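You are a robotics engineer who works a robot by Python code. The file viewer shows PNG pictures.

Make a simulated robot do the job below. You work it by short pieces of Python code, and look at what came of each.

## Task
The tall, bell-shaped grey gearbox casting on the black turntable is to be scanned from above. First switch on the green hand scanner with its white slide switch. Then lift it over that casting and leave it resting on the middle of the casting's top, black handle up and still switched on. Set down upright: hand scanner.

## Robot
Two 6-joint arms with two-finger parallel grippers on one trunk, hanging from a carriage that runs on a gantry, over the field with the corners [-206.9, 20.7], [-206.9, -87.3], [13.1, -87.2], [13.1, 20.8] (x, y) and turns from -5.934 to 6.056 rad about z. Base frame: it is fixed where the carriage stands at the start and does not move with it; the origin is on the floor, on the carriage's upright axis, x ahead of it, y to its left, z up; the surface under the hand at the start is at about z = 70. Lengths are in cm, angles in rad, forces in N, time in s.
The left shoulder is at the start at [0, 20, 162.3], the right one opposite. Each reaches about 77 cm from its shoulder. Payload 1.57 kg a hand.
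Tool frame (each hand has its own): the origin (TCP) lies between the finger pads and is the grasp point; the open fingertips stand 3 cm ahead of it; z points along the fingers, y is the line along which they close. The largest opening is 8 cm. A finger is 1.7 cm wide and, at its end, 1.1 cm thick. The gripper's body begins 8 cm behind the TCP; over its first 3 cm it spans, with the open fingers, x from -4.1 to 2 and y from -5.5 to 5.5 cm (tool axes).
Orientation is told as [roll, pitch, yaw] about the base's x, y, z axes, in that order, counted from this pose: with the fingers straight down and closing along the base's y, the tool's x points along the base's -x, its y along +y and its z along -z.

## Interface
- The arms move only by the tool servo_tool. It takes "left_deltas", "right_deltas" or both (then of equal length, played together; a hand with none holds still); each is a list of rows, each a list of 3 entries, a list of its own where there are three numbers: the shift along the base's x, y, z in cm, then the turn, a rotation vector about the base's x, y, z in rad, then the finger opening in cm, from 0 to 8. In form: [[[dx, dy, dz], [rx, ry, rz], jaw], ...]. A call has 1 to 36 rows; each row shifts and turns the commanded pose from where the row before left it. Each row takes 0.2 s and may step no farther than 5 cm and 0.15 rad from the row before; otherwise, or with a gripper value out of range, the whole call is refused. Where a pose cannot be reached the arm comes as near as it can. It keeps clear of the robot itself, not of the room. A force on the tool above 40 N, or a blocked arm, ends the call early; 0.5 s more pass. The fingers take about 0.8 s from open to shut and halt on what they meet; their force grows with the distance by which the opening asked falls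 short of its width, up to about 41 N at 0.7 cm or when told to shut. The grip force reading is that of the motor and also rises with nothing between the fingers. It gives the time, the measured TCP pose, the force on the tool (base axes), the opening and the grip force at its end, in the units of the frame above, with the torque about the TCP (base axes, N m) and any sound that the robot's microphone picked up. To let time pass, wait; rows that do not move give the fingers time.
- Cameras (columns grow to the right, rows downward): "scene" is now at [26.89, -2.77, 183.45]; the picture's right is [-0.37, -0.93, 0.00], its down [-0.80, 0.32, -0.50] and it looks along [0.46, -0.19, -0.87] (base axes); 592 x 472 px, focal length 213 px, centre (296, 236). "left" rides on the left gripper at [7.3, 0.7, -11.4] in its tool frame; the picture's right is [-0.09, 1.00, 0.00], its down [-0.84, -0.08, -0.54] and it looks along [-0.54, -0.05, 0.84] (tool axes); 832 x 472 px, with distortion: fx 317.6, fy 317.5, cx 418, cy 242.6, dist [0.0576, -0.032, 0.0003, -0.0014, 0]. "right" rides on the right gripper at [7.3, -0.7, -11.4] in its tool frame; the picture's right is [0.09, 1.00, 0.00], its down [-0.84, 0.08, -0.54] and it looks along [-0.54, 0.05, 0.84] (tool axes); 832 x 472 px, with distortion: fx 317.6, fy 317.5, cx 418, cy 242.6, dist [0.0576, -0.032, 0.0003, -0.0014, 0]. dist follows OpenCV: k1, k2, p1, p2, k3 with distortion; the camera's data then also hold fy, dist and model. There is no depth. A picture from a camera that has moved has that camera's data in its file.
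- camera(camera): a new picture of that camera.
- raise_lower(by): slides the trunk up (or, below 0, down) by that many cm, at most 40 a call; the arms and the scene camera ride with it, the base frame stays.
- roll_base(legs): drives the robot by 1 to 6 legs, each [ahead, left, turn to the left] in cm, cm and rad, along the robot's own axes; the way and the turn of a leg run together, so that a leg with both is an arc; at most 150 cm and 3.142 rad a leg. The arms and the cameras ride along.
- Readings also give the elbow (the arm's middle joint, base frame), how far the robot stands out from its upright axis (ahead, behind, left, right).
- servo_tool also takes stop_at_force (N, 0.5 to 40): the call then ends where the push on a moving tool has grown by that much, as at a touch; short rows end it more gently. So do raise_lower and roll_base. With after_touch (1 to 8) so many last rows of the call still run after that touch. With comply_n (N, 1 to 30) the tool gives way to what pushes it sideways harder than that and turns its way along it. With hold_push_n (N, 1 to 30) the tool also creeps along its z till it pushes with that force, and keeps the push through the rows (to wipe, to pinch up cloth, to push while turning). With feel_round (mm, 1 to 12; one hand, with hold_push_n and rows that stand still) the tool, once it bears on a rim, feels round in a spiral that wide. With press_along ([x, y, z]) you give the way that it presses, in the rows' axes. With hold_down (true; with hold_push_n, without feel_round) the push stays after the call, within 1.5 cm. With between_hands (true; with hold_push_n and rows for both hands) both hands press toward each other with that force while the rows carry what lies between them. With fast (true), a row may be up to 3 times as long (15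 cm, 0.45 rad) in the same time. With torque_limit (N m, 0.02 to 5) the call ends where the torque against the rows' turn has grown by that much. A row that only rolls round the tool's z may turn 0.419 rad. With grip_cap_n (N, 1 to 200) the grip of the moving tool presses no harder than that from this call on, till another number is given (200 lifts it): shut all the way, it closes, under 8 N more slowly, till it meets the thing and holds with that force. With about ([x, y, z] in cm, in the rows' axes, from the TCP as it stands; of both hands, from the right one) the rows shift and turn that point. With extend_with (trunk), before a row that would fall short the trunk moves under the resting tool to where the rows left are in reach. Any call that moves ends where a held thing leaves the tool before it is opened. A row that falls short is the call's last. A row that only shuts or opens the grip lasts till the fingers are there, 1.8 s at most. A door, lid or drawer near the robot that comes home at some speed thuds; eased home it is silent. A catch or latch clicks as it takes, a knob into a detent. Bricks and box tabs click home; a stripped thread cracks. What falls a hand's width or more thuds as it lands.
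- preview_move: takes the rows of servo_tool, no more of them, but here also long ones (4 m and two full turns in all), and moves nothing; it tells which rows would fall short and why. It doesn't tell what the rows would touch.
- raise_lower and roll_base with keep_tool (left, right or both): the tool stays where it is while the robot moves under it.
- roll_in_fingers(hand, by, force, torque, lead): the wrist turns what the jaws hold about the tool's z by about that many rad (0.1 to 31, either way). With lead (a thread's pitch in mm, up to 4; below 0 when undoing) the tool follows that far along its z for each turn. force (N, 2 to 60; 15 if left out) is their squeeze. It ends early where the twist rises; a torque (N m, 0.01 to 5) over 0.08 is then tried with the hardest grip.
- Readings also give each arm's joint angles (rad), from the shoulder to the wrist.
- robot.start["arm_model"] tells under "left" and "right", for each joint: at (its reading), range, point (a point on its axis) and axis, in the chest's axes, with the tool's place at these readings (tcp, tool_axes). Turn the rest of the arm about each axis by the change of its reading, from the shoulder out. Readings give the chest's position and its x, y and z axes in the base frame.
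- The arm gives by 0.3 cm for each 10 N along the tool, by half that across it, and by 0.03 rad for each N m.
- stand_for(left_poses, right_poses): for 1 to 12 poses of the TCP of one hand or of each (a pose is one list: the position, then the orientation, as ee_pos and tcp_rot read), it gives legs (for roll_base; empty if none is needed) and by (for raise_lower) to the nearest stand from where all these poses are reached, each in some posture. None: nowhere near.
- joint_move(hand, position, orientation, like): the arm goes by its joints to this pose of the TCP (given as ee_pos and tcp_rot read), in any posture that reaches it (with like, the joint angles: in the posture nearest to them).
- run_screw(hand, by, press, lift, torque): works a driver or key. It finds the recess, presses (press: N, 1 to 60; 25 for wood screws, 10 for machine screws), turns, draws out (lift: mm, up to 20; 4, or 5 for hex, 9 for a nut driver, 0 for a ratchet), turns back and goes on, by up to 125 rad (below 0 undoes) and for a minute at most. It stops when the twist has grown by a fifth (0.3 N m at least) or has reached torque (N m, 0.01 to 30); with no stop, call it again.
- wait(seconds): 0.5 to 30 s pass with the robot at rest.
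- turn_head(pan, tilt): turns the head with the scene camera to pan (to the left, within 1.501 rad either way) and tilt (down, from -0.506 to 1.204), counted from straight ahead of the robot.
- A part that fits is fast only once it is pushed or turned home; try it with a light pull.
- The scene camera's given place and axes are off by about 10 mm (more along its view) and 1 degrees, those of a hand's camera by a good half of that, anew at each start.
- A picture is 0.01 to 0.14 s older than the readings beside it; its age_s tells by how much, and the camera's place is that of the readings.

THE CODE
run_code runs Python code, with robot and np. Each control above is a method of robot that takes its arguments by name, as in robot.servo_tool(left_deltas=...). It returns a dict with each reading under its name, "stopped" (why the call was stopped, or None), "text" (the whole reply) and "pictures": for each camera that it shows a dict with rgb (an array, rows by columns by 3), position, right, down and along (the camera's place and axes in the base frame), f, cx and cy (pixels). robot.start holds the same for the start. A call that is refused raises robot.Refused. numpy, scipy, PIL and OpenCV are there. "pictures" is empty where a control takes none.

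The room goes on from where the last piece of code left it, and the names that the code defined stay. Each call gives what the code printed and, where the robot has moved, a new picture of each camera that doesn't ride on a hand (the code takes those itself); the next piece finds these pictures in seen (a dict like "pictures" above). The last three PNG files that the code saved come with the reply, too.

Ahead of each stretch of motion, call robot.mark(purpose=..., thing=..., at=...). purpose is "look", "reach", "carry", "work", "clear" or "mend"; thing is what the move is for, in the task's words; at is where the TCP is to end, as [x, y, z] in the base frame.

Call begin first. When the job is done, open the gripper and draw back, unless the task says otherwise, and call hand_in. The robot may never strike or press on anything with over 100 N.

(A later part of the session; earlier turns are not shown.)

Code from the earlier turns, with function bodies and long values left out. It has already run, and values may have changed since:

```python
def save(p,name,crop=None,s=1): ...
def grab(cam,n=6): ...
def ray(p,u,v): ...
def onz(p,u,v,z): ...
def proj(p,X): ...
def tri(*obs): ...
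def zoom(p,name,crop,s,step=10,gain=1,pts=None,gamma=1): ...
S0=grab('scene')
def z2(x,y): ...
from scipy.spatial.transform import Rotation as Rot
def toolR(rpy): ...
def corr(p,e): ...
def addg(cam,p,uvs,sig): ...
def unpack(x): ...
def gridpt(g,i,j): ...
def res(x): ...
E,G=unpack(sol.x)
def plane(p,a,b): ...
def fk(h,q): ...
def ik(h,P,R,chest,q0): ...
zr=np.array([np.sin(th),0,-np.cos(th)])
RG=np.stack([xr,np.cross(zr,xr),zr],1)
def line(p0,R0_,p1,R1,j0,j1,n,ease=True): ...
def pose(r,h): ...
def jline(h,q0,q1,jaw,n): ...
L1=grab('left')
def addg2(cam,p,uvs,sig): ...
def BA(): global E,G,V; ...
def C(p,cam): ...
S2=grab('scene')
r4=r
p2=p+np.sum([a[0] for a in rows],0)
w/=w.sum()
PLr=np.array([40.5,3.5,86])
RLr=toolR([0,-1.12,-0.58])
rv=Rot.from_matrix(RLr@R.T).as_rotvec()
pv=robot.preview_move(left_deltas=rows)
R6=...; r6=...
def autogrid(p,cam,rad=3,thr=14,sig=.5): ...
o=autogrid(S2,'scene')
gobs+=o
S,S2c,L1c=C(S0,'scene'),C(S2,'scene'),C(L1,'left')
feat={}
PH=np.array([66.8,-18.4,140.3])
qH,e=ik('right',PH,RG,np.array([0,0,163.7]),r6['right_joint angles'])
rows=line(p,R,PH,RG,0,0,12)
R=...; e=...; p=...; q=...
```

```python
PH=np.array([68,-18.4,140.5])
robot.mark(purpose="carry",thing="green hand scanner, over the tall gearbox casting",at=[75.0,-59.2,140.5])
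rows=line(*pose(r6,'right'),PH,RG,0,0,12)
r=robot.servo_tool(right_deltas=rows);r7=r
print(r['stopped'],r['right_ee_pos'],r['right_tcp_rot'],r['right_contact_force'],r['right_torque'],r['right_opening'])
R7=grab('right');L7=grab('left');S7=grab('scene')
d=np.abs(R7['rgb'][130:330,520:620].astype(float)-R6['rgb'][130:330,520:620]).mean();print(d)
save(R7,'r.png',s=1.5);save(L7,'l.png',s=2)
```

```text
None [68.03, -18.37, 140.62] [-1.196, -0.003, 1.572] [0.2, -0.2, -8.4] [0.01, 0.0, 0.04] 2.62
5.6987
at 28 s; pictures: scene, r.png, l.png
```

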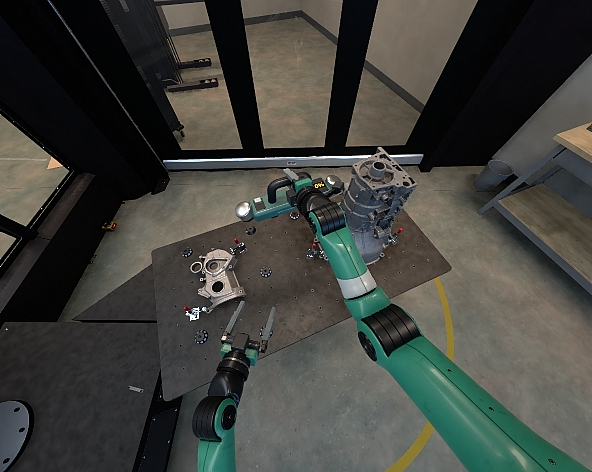

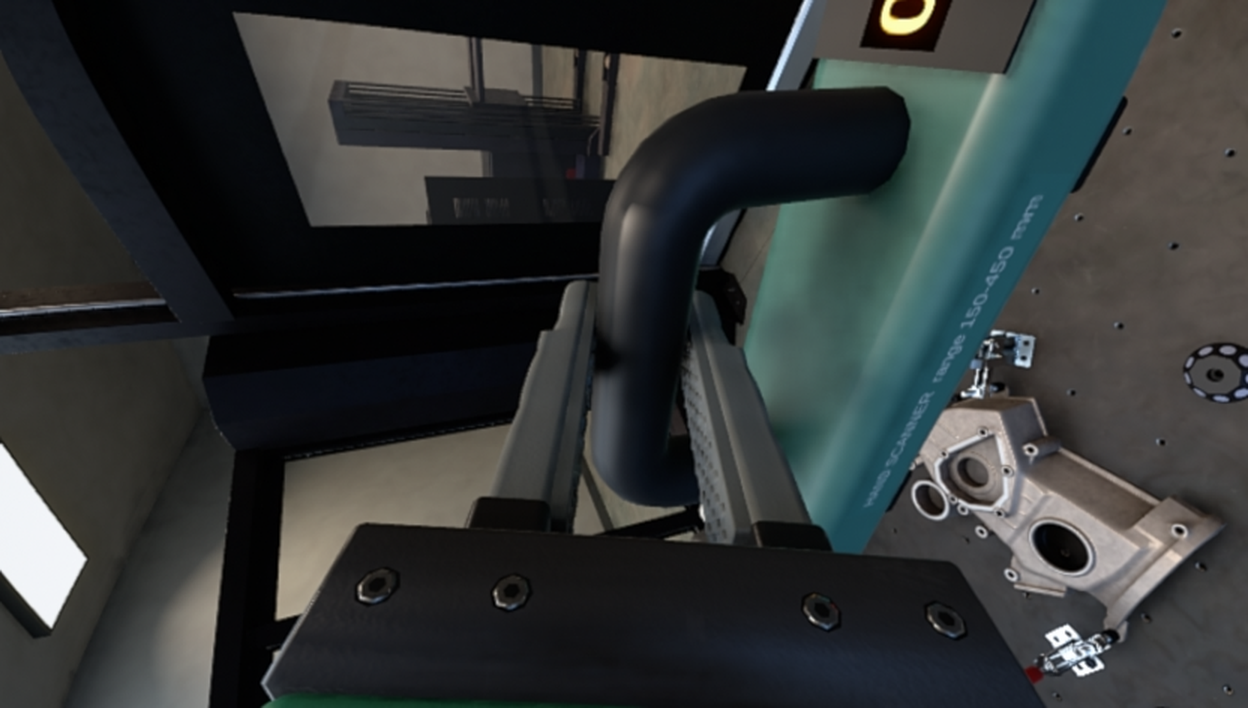

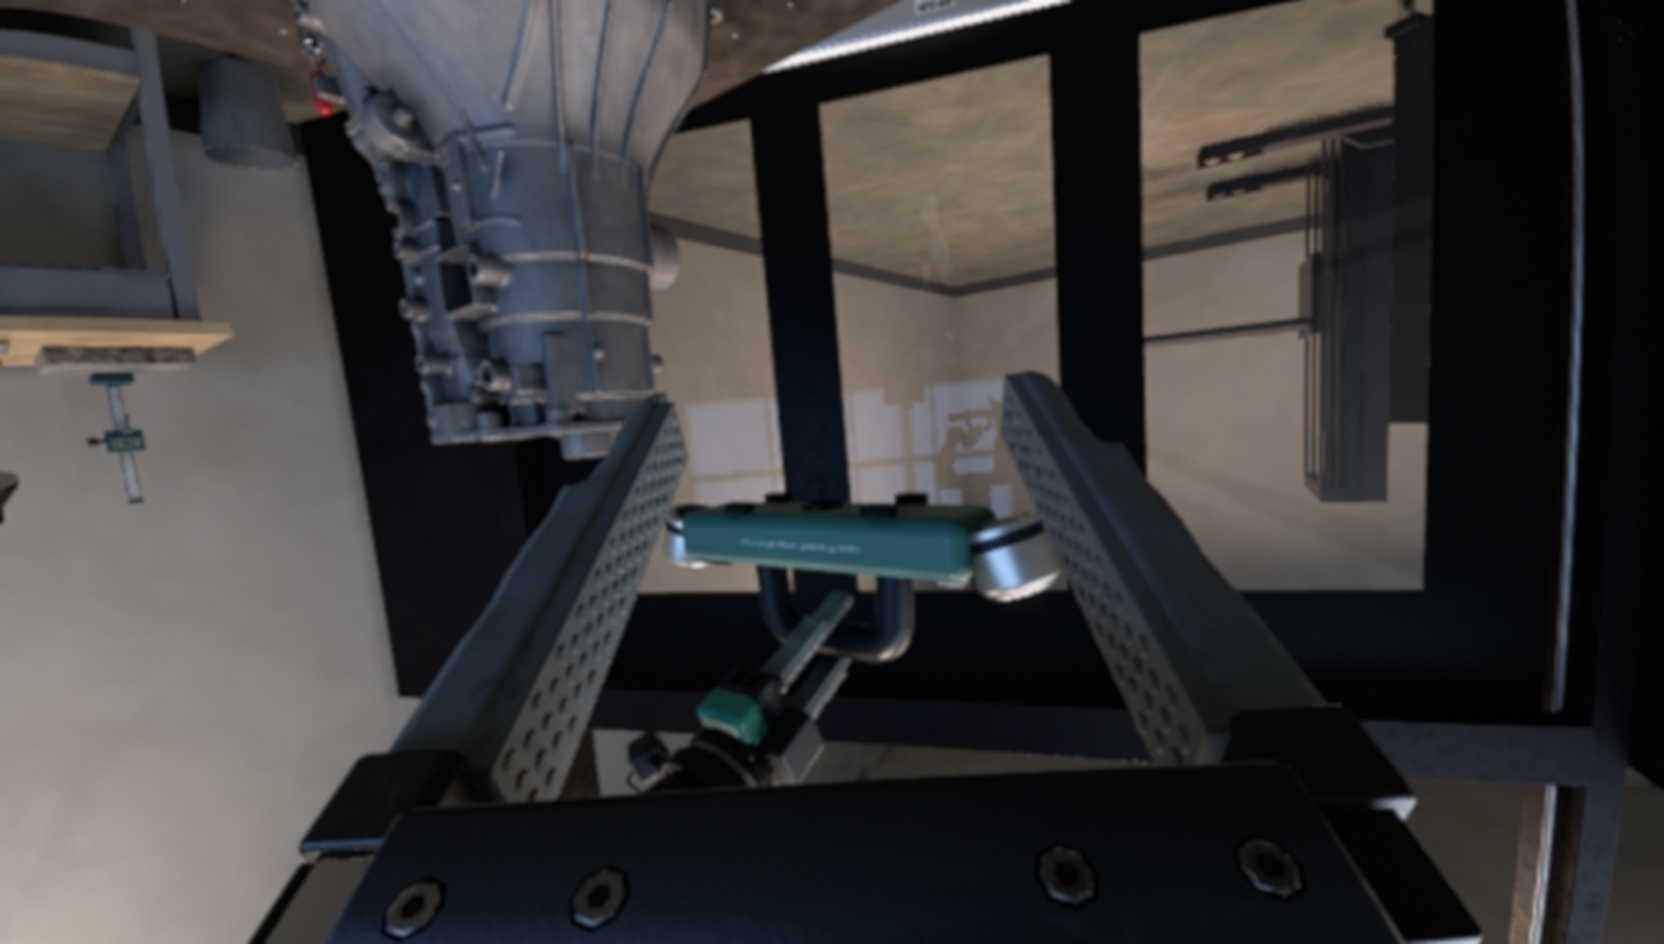

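```python
L7b=grab('left',16)
zoom(L7b,'l7.png',(325,230,545,310),7,gain=1.8,gamma=.7)
r=robot.roll_base(legs=[[6.97,-40.83,0]]);r8=r;print(r['text'])
R8=grab('right');L8=grab('left',12);S8=grab('scene')
save(R8,'r.png',s=2);zoom(L8,'l.png',(280,160,560,340),6,gain=1.5,gamma=.8)
```

```text
time: 30.5
left_ee_pos: [47.23, -37.56, 124.42]
left_tcp_rot: [0.004, -1.116, -0.583]
left_contact_force: [-0.3, 0.6, 0.5]
left_torque: [0.01, 0.0, 0.02]
left_opening: 8.01
left_finger_force: 0.2
left_joint angles: [-0.222, -0.093, 0.0, 1.848, 0.497, -0.73, -0.55]
left_elbow: [7.36, -21.31, 133.13]
right_ee_pos: [74.79, -59.5, 140.6]
right_tcp_rot: [-1.19, 0.001, 1.574]
right_contact_force: [0.3, 0.3, -8.9]
right_torque: [0.0, 0.0, 0.04]
right_opening: 2.62
right_finger_force: 41.0
right_joint angles: [-0.033, 0.785, 0.0, 1.119, -0.049, -0.712, -1.524]
right_elbow: [30.6, -60.25, 144.63]
trunk travel left (down, up): [-63.5, 0.1]
robot x, y, heading: [6.81, -41.06, 0.005]
stands out: [71.6, 9.4, 27.5, 28.1]
chest position: [6.85, -41.13, 163.58]
chest axes: [[1.0, 0.0024, -0.0006], [-0.0024, 1.0, 0.0002], [0.0006, -0.0002, 1.0]]
head pan, tilt: [-0.382, 1.045]
at 30 s; pictures: scene, l7.png, r.png, l.png
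```

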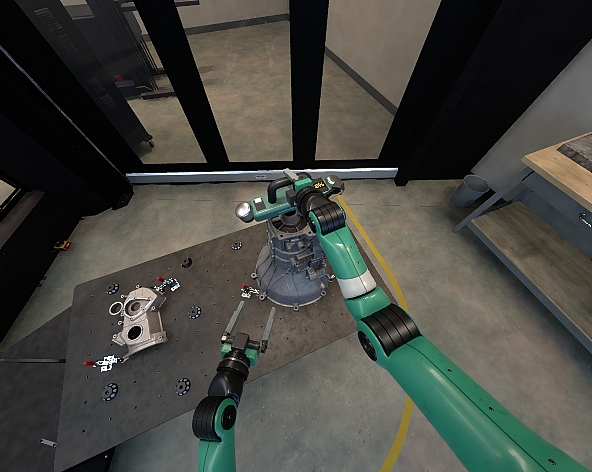

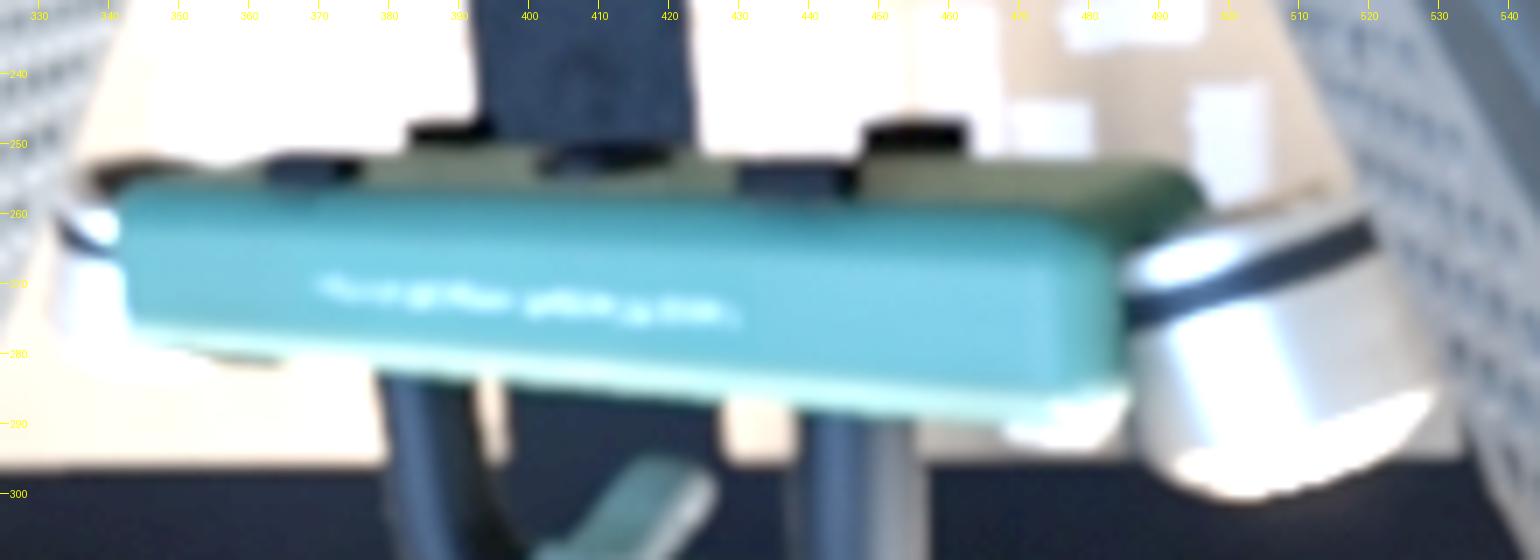

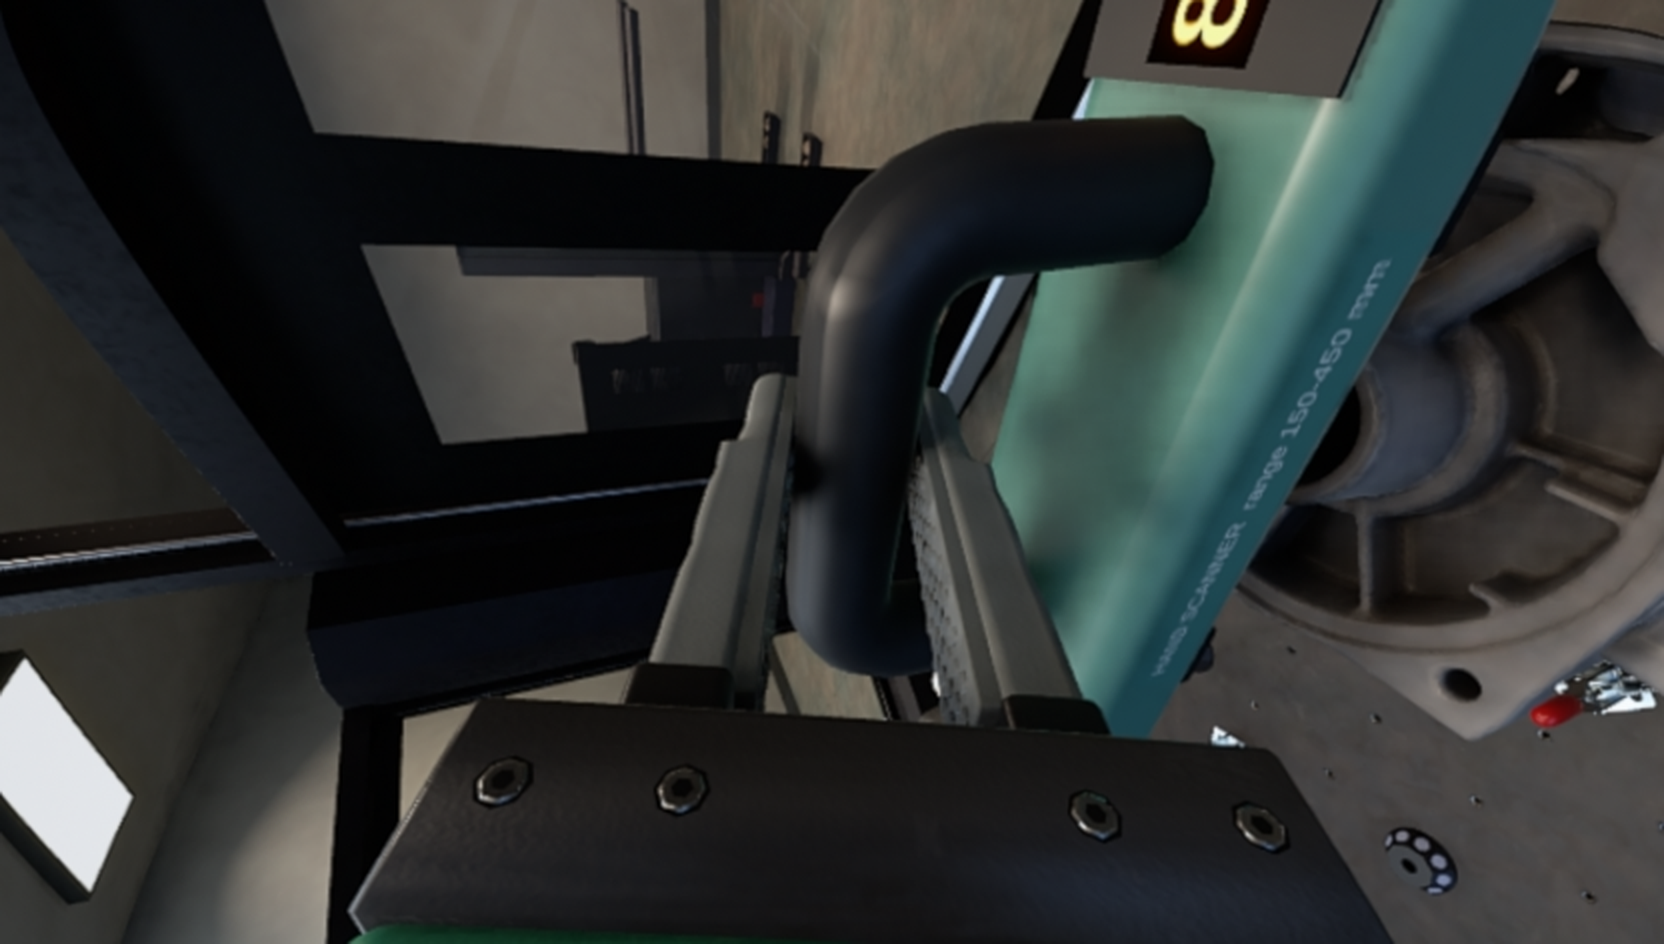

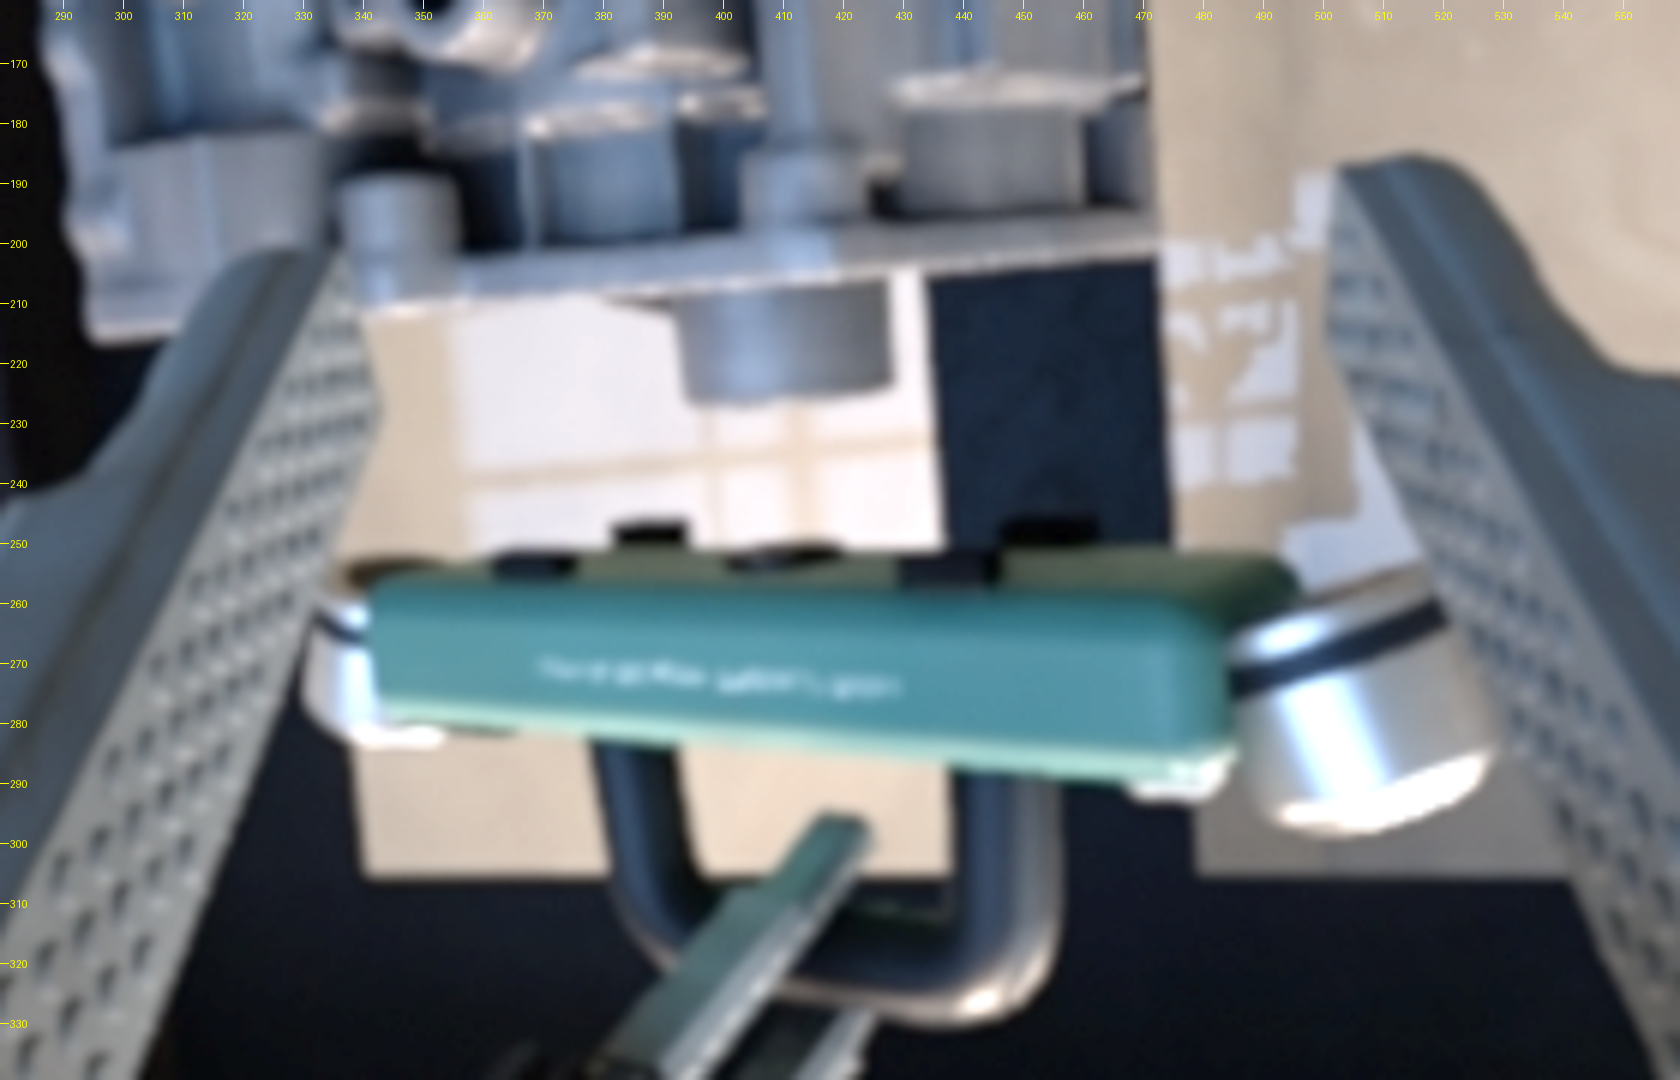

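```python
R8c,L8c,S8c=C(R8,'right'),C(L8,'left'),C(S8,'scene')
print('A',onz(R8c,730,341.7,122.6))
print('hub L',tri((L8c,411.2,225.2),(L1c,308.4,299.3),(S,380,162.8),(S2c,431.2,41.2)))
t,R=pose(r8,'right')
print('lens pred',proj(L8c,t+[0,0,-10.45]),'hub pred',proj(L8c,[75,-59.2,125.75]),proj(L8c,[75,-59.2,130.15]))
hub=[[75+rr*np.cos(a),-59.2+rr*np.sin(a),125.75] for a in np.linspace(0,6.28,40) for rr in (2.65,2.05)]
zoom(R8c,'r.png',(600,130,800,300),7,pts=proj(R8c,hub),gain=2,gamma=.8)
zoom(S8c,'s.png',(225,155,355,255),9)
```

```text
A [ 68.808 -53.302 122.6  ]
hub L (array([ 74.81, -59.  , 125.91]), [0.03, 0.08, 0.11, 0.18])
lens pred [[410.613 252.56 ]] hub pred [[410.543 224.046]] [[412.97 252.37]]
at 30 s; pictures: r.png, s.png
```

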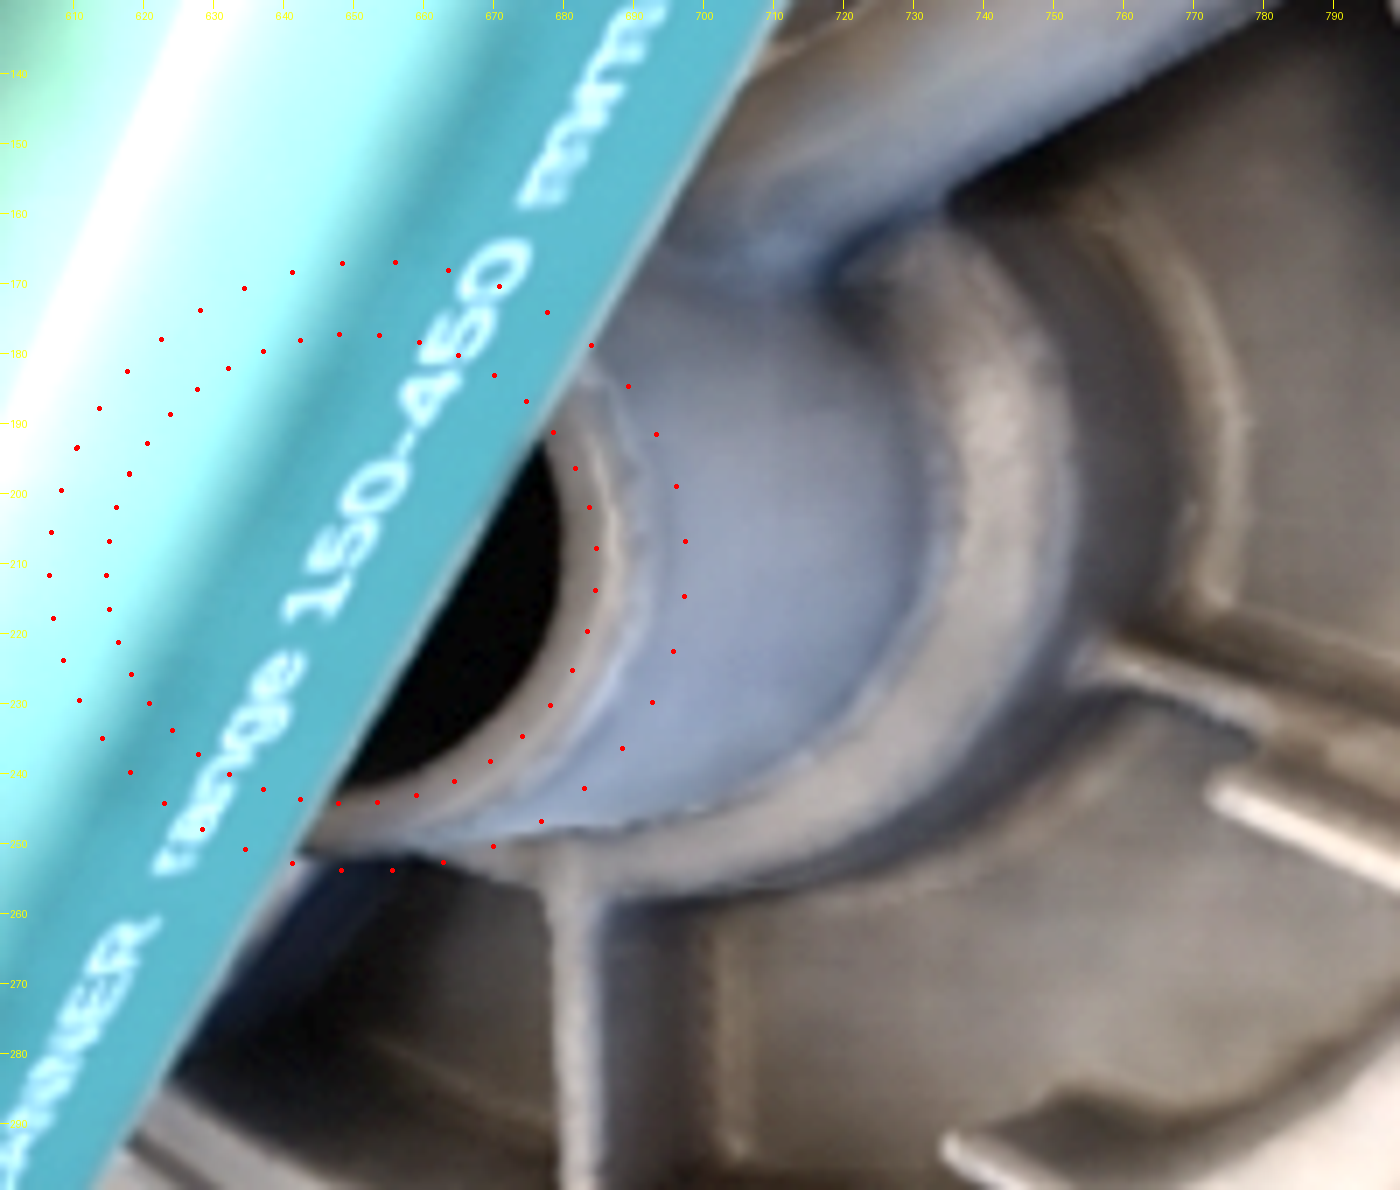

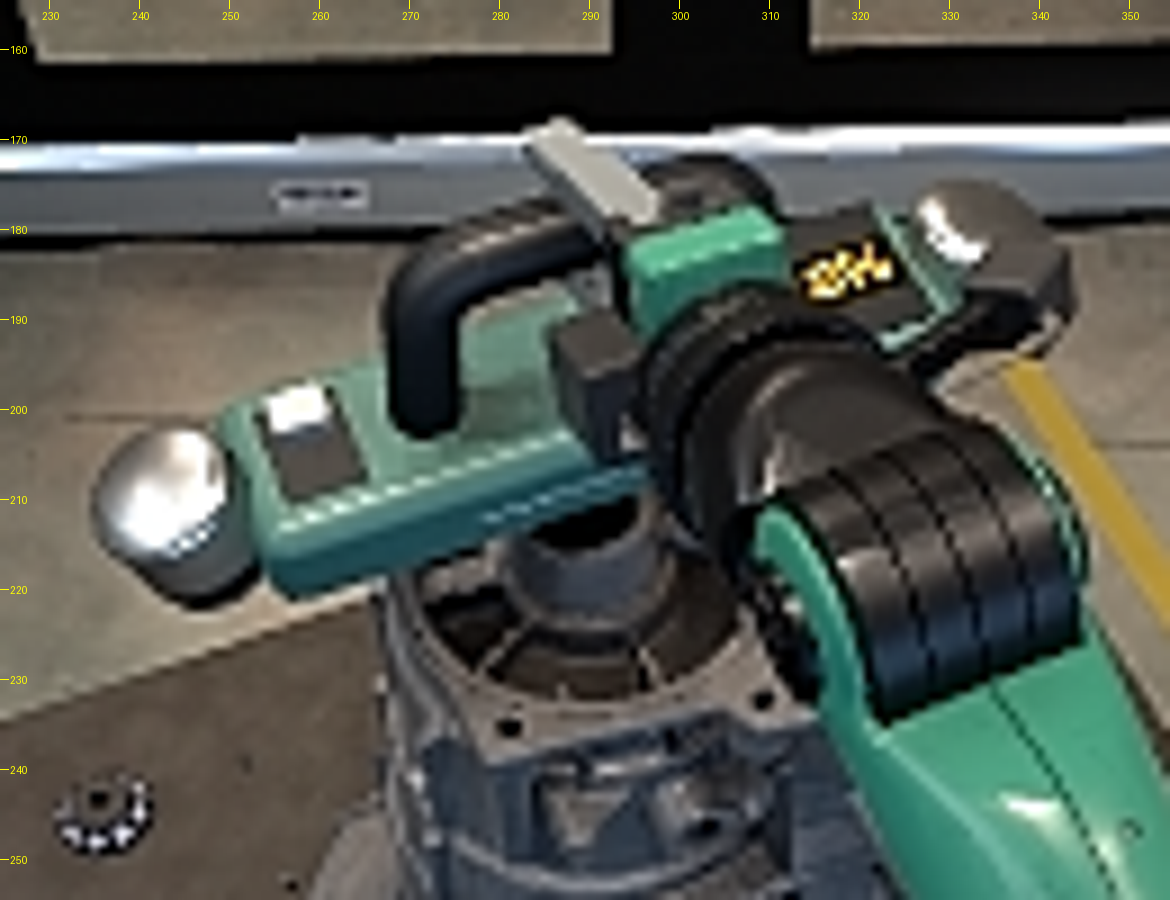

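```python
robot.mark(purpose="carry",thing="green hand scanner, onto the middle of the casting's top",at=[75.1,-59.05,136.3])
dz=[.25,.45,.48,.48,.48,.48,.4,.3]
rows=[[[0.32*a/sum(dz),0.47*a/sum(dz),-a],[0,0,0],0] for a in dz]+[[[0,0,-.2],[0,0,0],0]]+[[[0,0,-.12],[0,0,0],0]]*14
r=robot.servo_tool(right_deltas=rows,stop_at_force=8);r9=r;print(r['text'])
R9=grab('right');L9=grab('left',12);S9=grab('scene')
save(R9,'r.png',s=2);zoom(L9,'l.png',(280,160,560,340),6,gain=1.5,gamma=.8)
```

```text
time: 34.8
left_ee_pos: [47.28, -37.61, 124.43]
left_tcp_rot: [0.004, -1.116, -0.583]
left_contact_force: [-0.5, 1.1, -0.7]
left_torque: [-0.02, 0.02, -0.03]
left_opening: 8.01
left_finger_force: 0.0
left_joint angles: [-0.222, -0.093, 0.0, 1.848, 0.497, -0.73, -0.55]
left_elbow: [7.11, -21.29, 132.68]
right_ee_pos: [75.05, -59.05, 136.57]
right_tcp_rot: [-1.193, 0.001, 1.573]
right_contact_force: [1.1, 0.1, -5.1]
right_torque: [0.11, -0.12, -0.03]
right_opening: 2.62
right_finger_force: 41.3
right_joint angles: [-0.044, 0.775, 0.0, 0.958, -0.079, -0.541, -1.487]
right_elbow: [30.54, -60.41, 144.32]
right joints allow a turn about the tool's z of: [4.363, -1.396]
trunk travel left (down, up): [-63.6, 0.0]
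robot x, y, heading: [6.82, -41.09, 0.005]
stands out: [71.9, 9.4, 27.5, 27.6]
chest position: [6.88, -41.18, 163.57]
chest axes: [[1.0, 0.0024, -0.0002], [-0.0024, 1.0, 0.0001], [0.0002, -0.0001, 1.0]]
head pan, tilt: [-0.382, 1.045]
stopped in row 19 (right hand): the force on the tool changed by as much as was asked; the commanded pose now lies on the row's line, as far along as the tool got
at 35 s; pictures: scene, r.png, l.png
```

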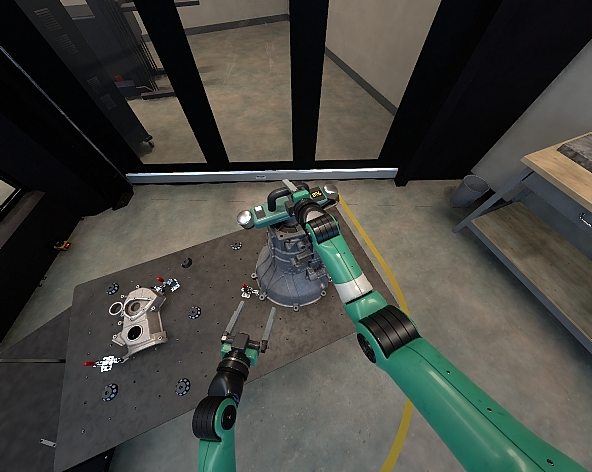

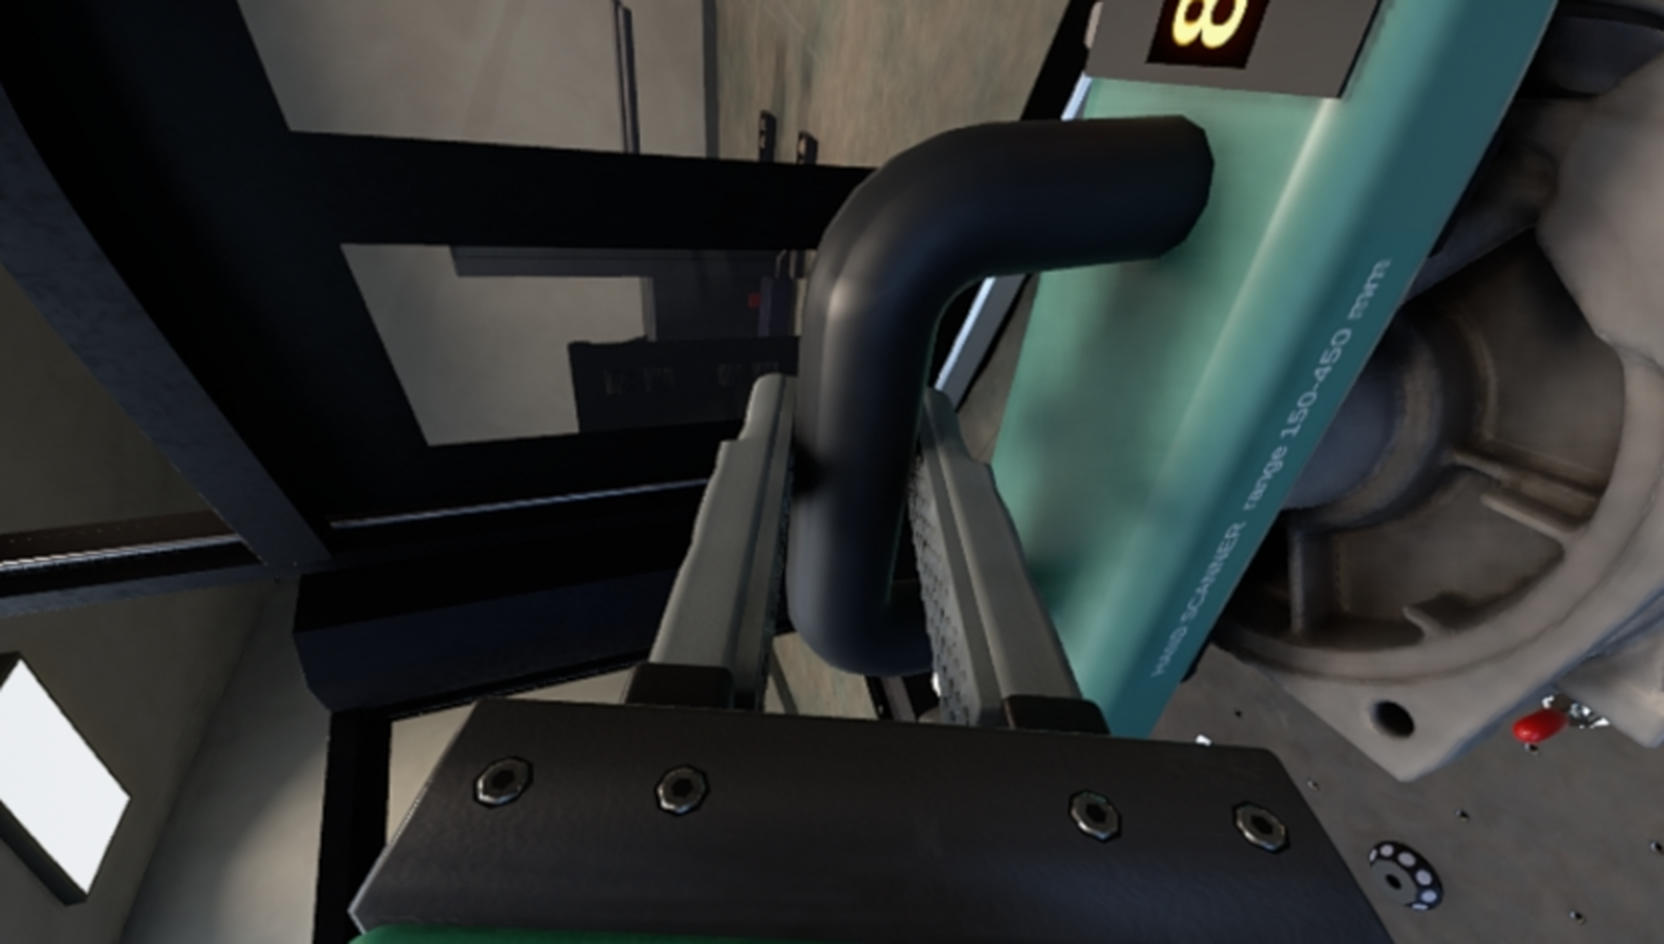

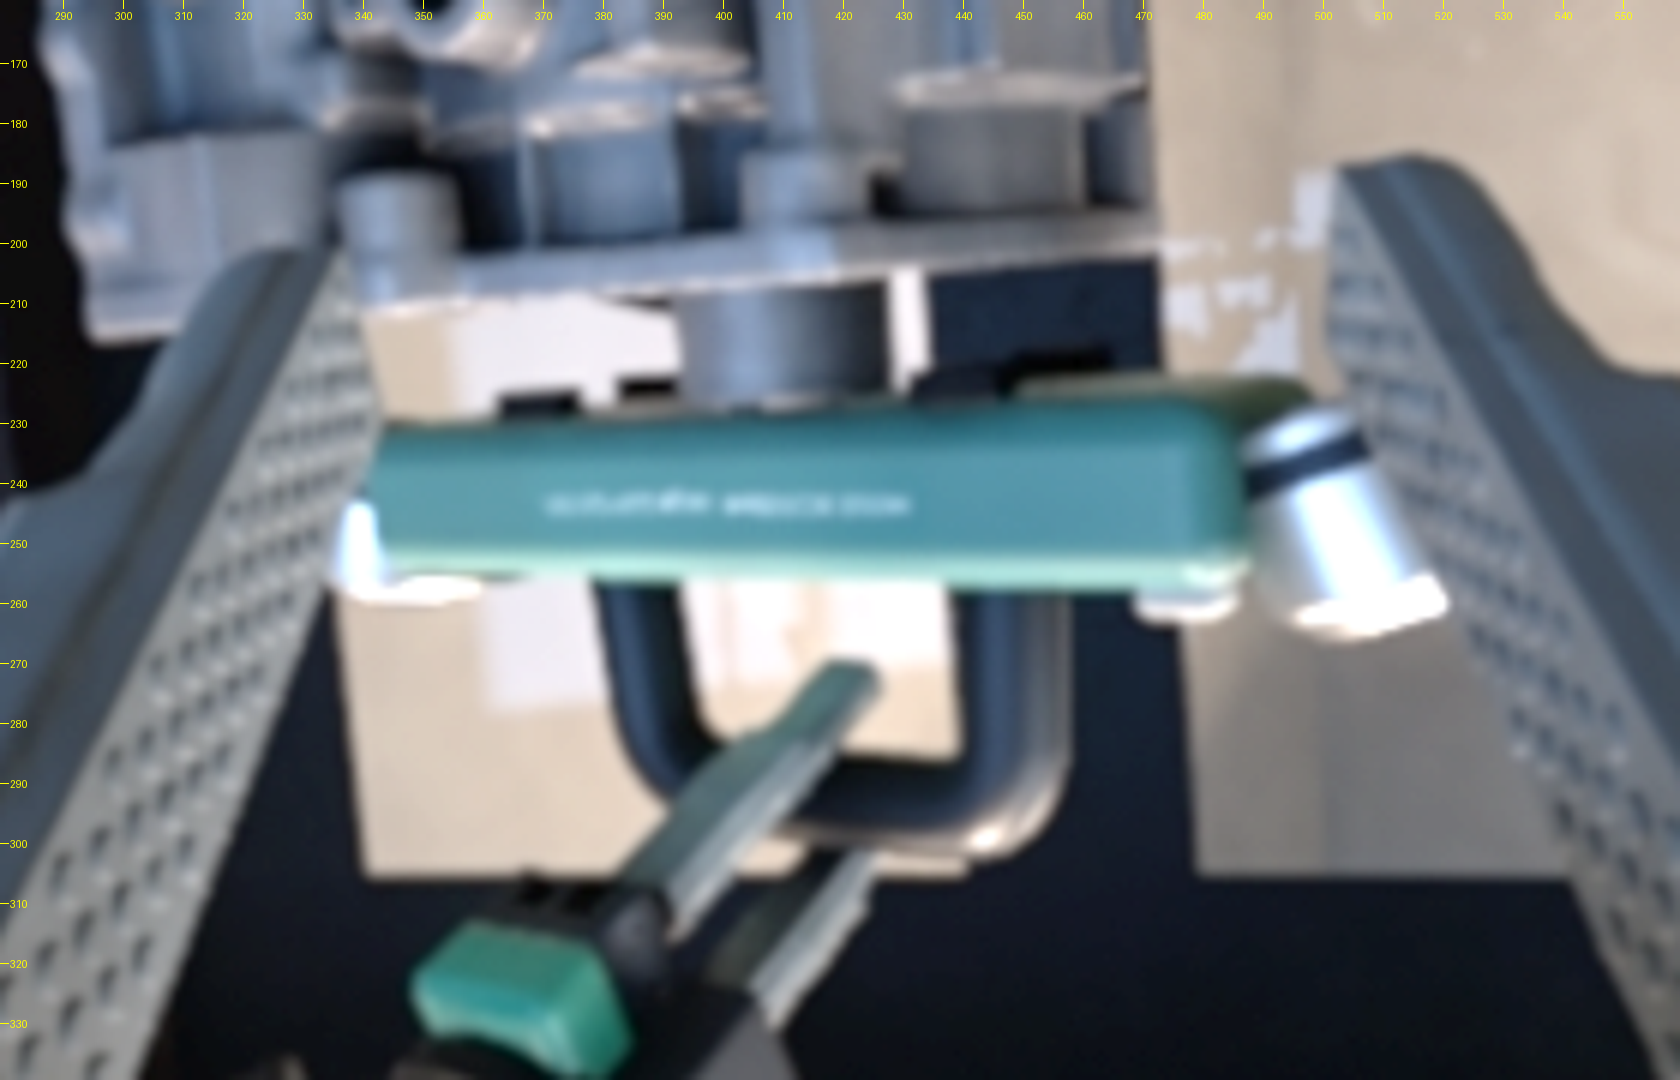

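```python
r=robot.servo_tool(right_deltas=[[[0,0,-.1],[0,0,0],0]]+[[[0,0,0],[0,0,0],0]]*3);r10=r
print(r['text'])
```

```text
time: 35.7
left_ee_pos: [47.45, -37.73, 124.29]
left_tcp_rot: [0.003, -1.116, -0.583]
left_contact_force: [-0.2, 0.2, 0.1]
left_mean force: [0.12, 0.0, -0.3]
left_torque: [0.02, 0.02, 0.05]
left_opening: 8.01
left_finger_force: 0.1
left_joint angles: [-0.222, -0.093, 0.0, 1.848, 0.497, -0.73, -0.55]
left_elbow: [7.11, -21.29, 132.68]
right_ee_pos: [75.06, -59.0, 136.58]
right_tcp_rot: [-1.193, 0.003, 1.574]
right_contact_force: [0.4, -1.3, -3.8]
right_mean force: [0.04, -1.03, -3.94]
right_torque: [-0.03, 0.01, -0.05]
right_opening: 2.62
right_finger_force: 41.8
right_joint angles: [-0.045, 0.777, 0.0, 0.955, -0.084, -0.543, -1.487]
right_elbow: [30.62, -60.12, 144.09]
right joints allow a turn about the tool's z of: [4.363, -1.396]
trunk travel left (down, up): [-63.6, 0.0]
robot x, y, heading: [6.81, -41.1, 0.005]
stands out: [71.9, 9.4, 27.5, 27.6]
chest position: [6.88, -41.31, 163.59]
chest axes: [[1.0, 0.0022, -0.0003], [-0.0023, 1.0, -0.0001], [0.0003, 0.0001, 1.0]]
head pan, tilt: [-0.382, 1.045]
at 36 s; pictures: scene
```

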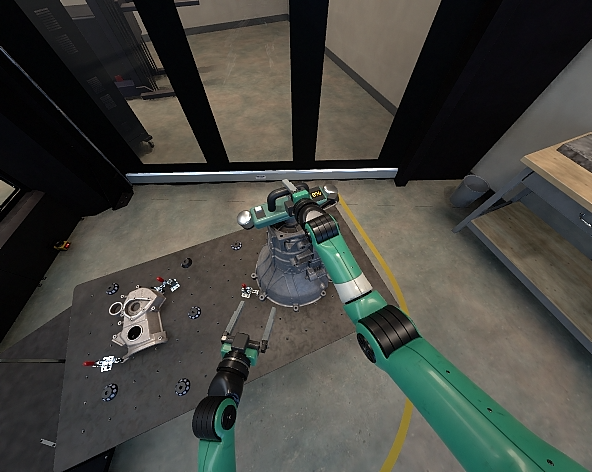

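```python
PE=np.array(r10['right_ee_pos'])+[-11,0,3]
robot.mark(purpose="clear",thing="green hand scanner",at=list(map(float,PE)))
r=robot.servo_tool(right_deltas=[[[0,0,-.06],[0,0,0],3.0],[[0,0,0],[0,0,0],3.6]]);r11=r
print(r['stopped'],r['right_ee_pos'],r['right_tcp_rot'],r['right_contact_force'],r['right_torque'],r['right_opening'])
R11=grab('right');L11=grab('left',12)
save(R11,'r.png',s=2);zoom(L11,'l.png',(280,160,560,340),6,gain=1.5,gamma=.8)
```

```text
None [74.99, -58.92, 136.29] [-1.191, 0.002, 1.574] [-0.5, -0.5, 0.0] [-0.02, 0.03, 0.01] 3.65
at 38 s; pictures: scene, r.png, l.png
```

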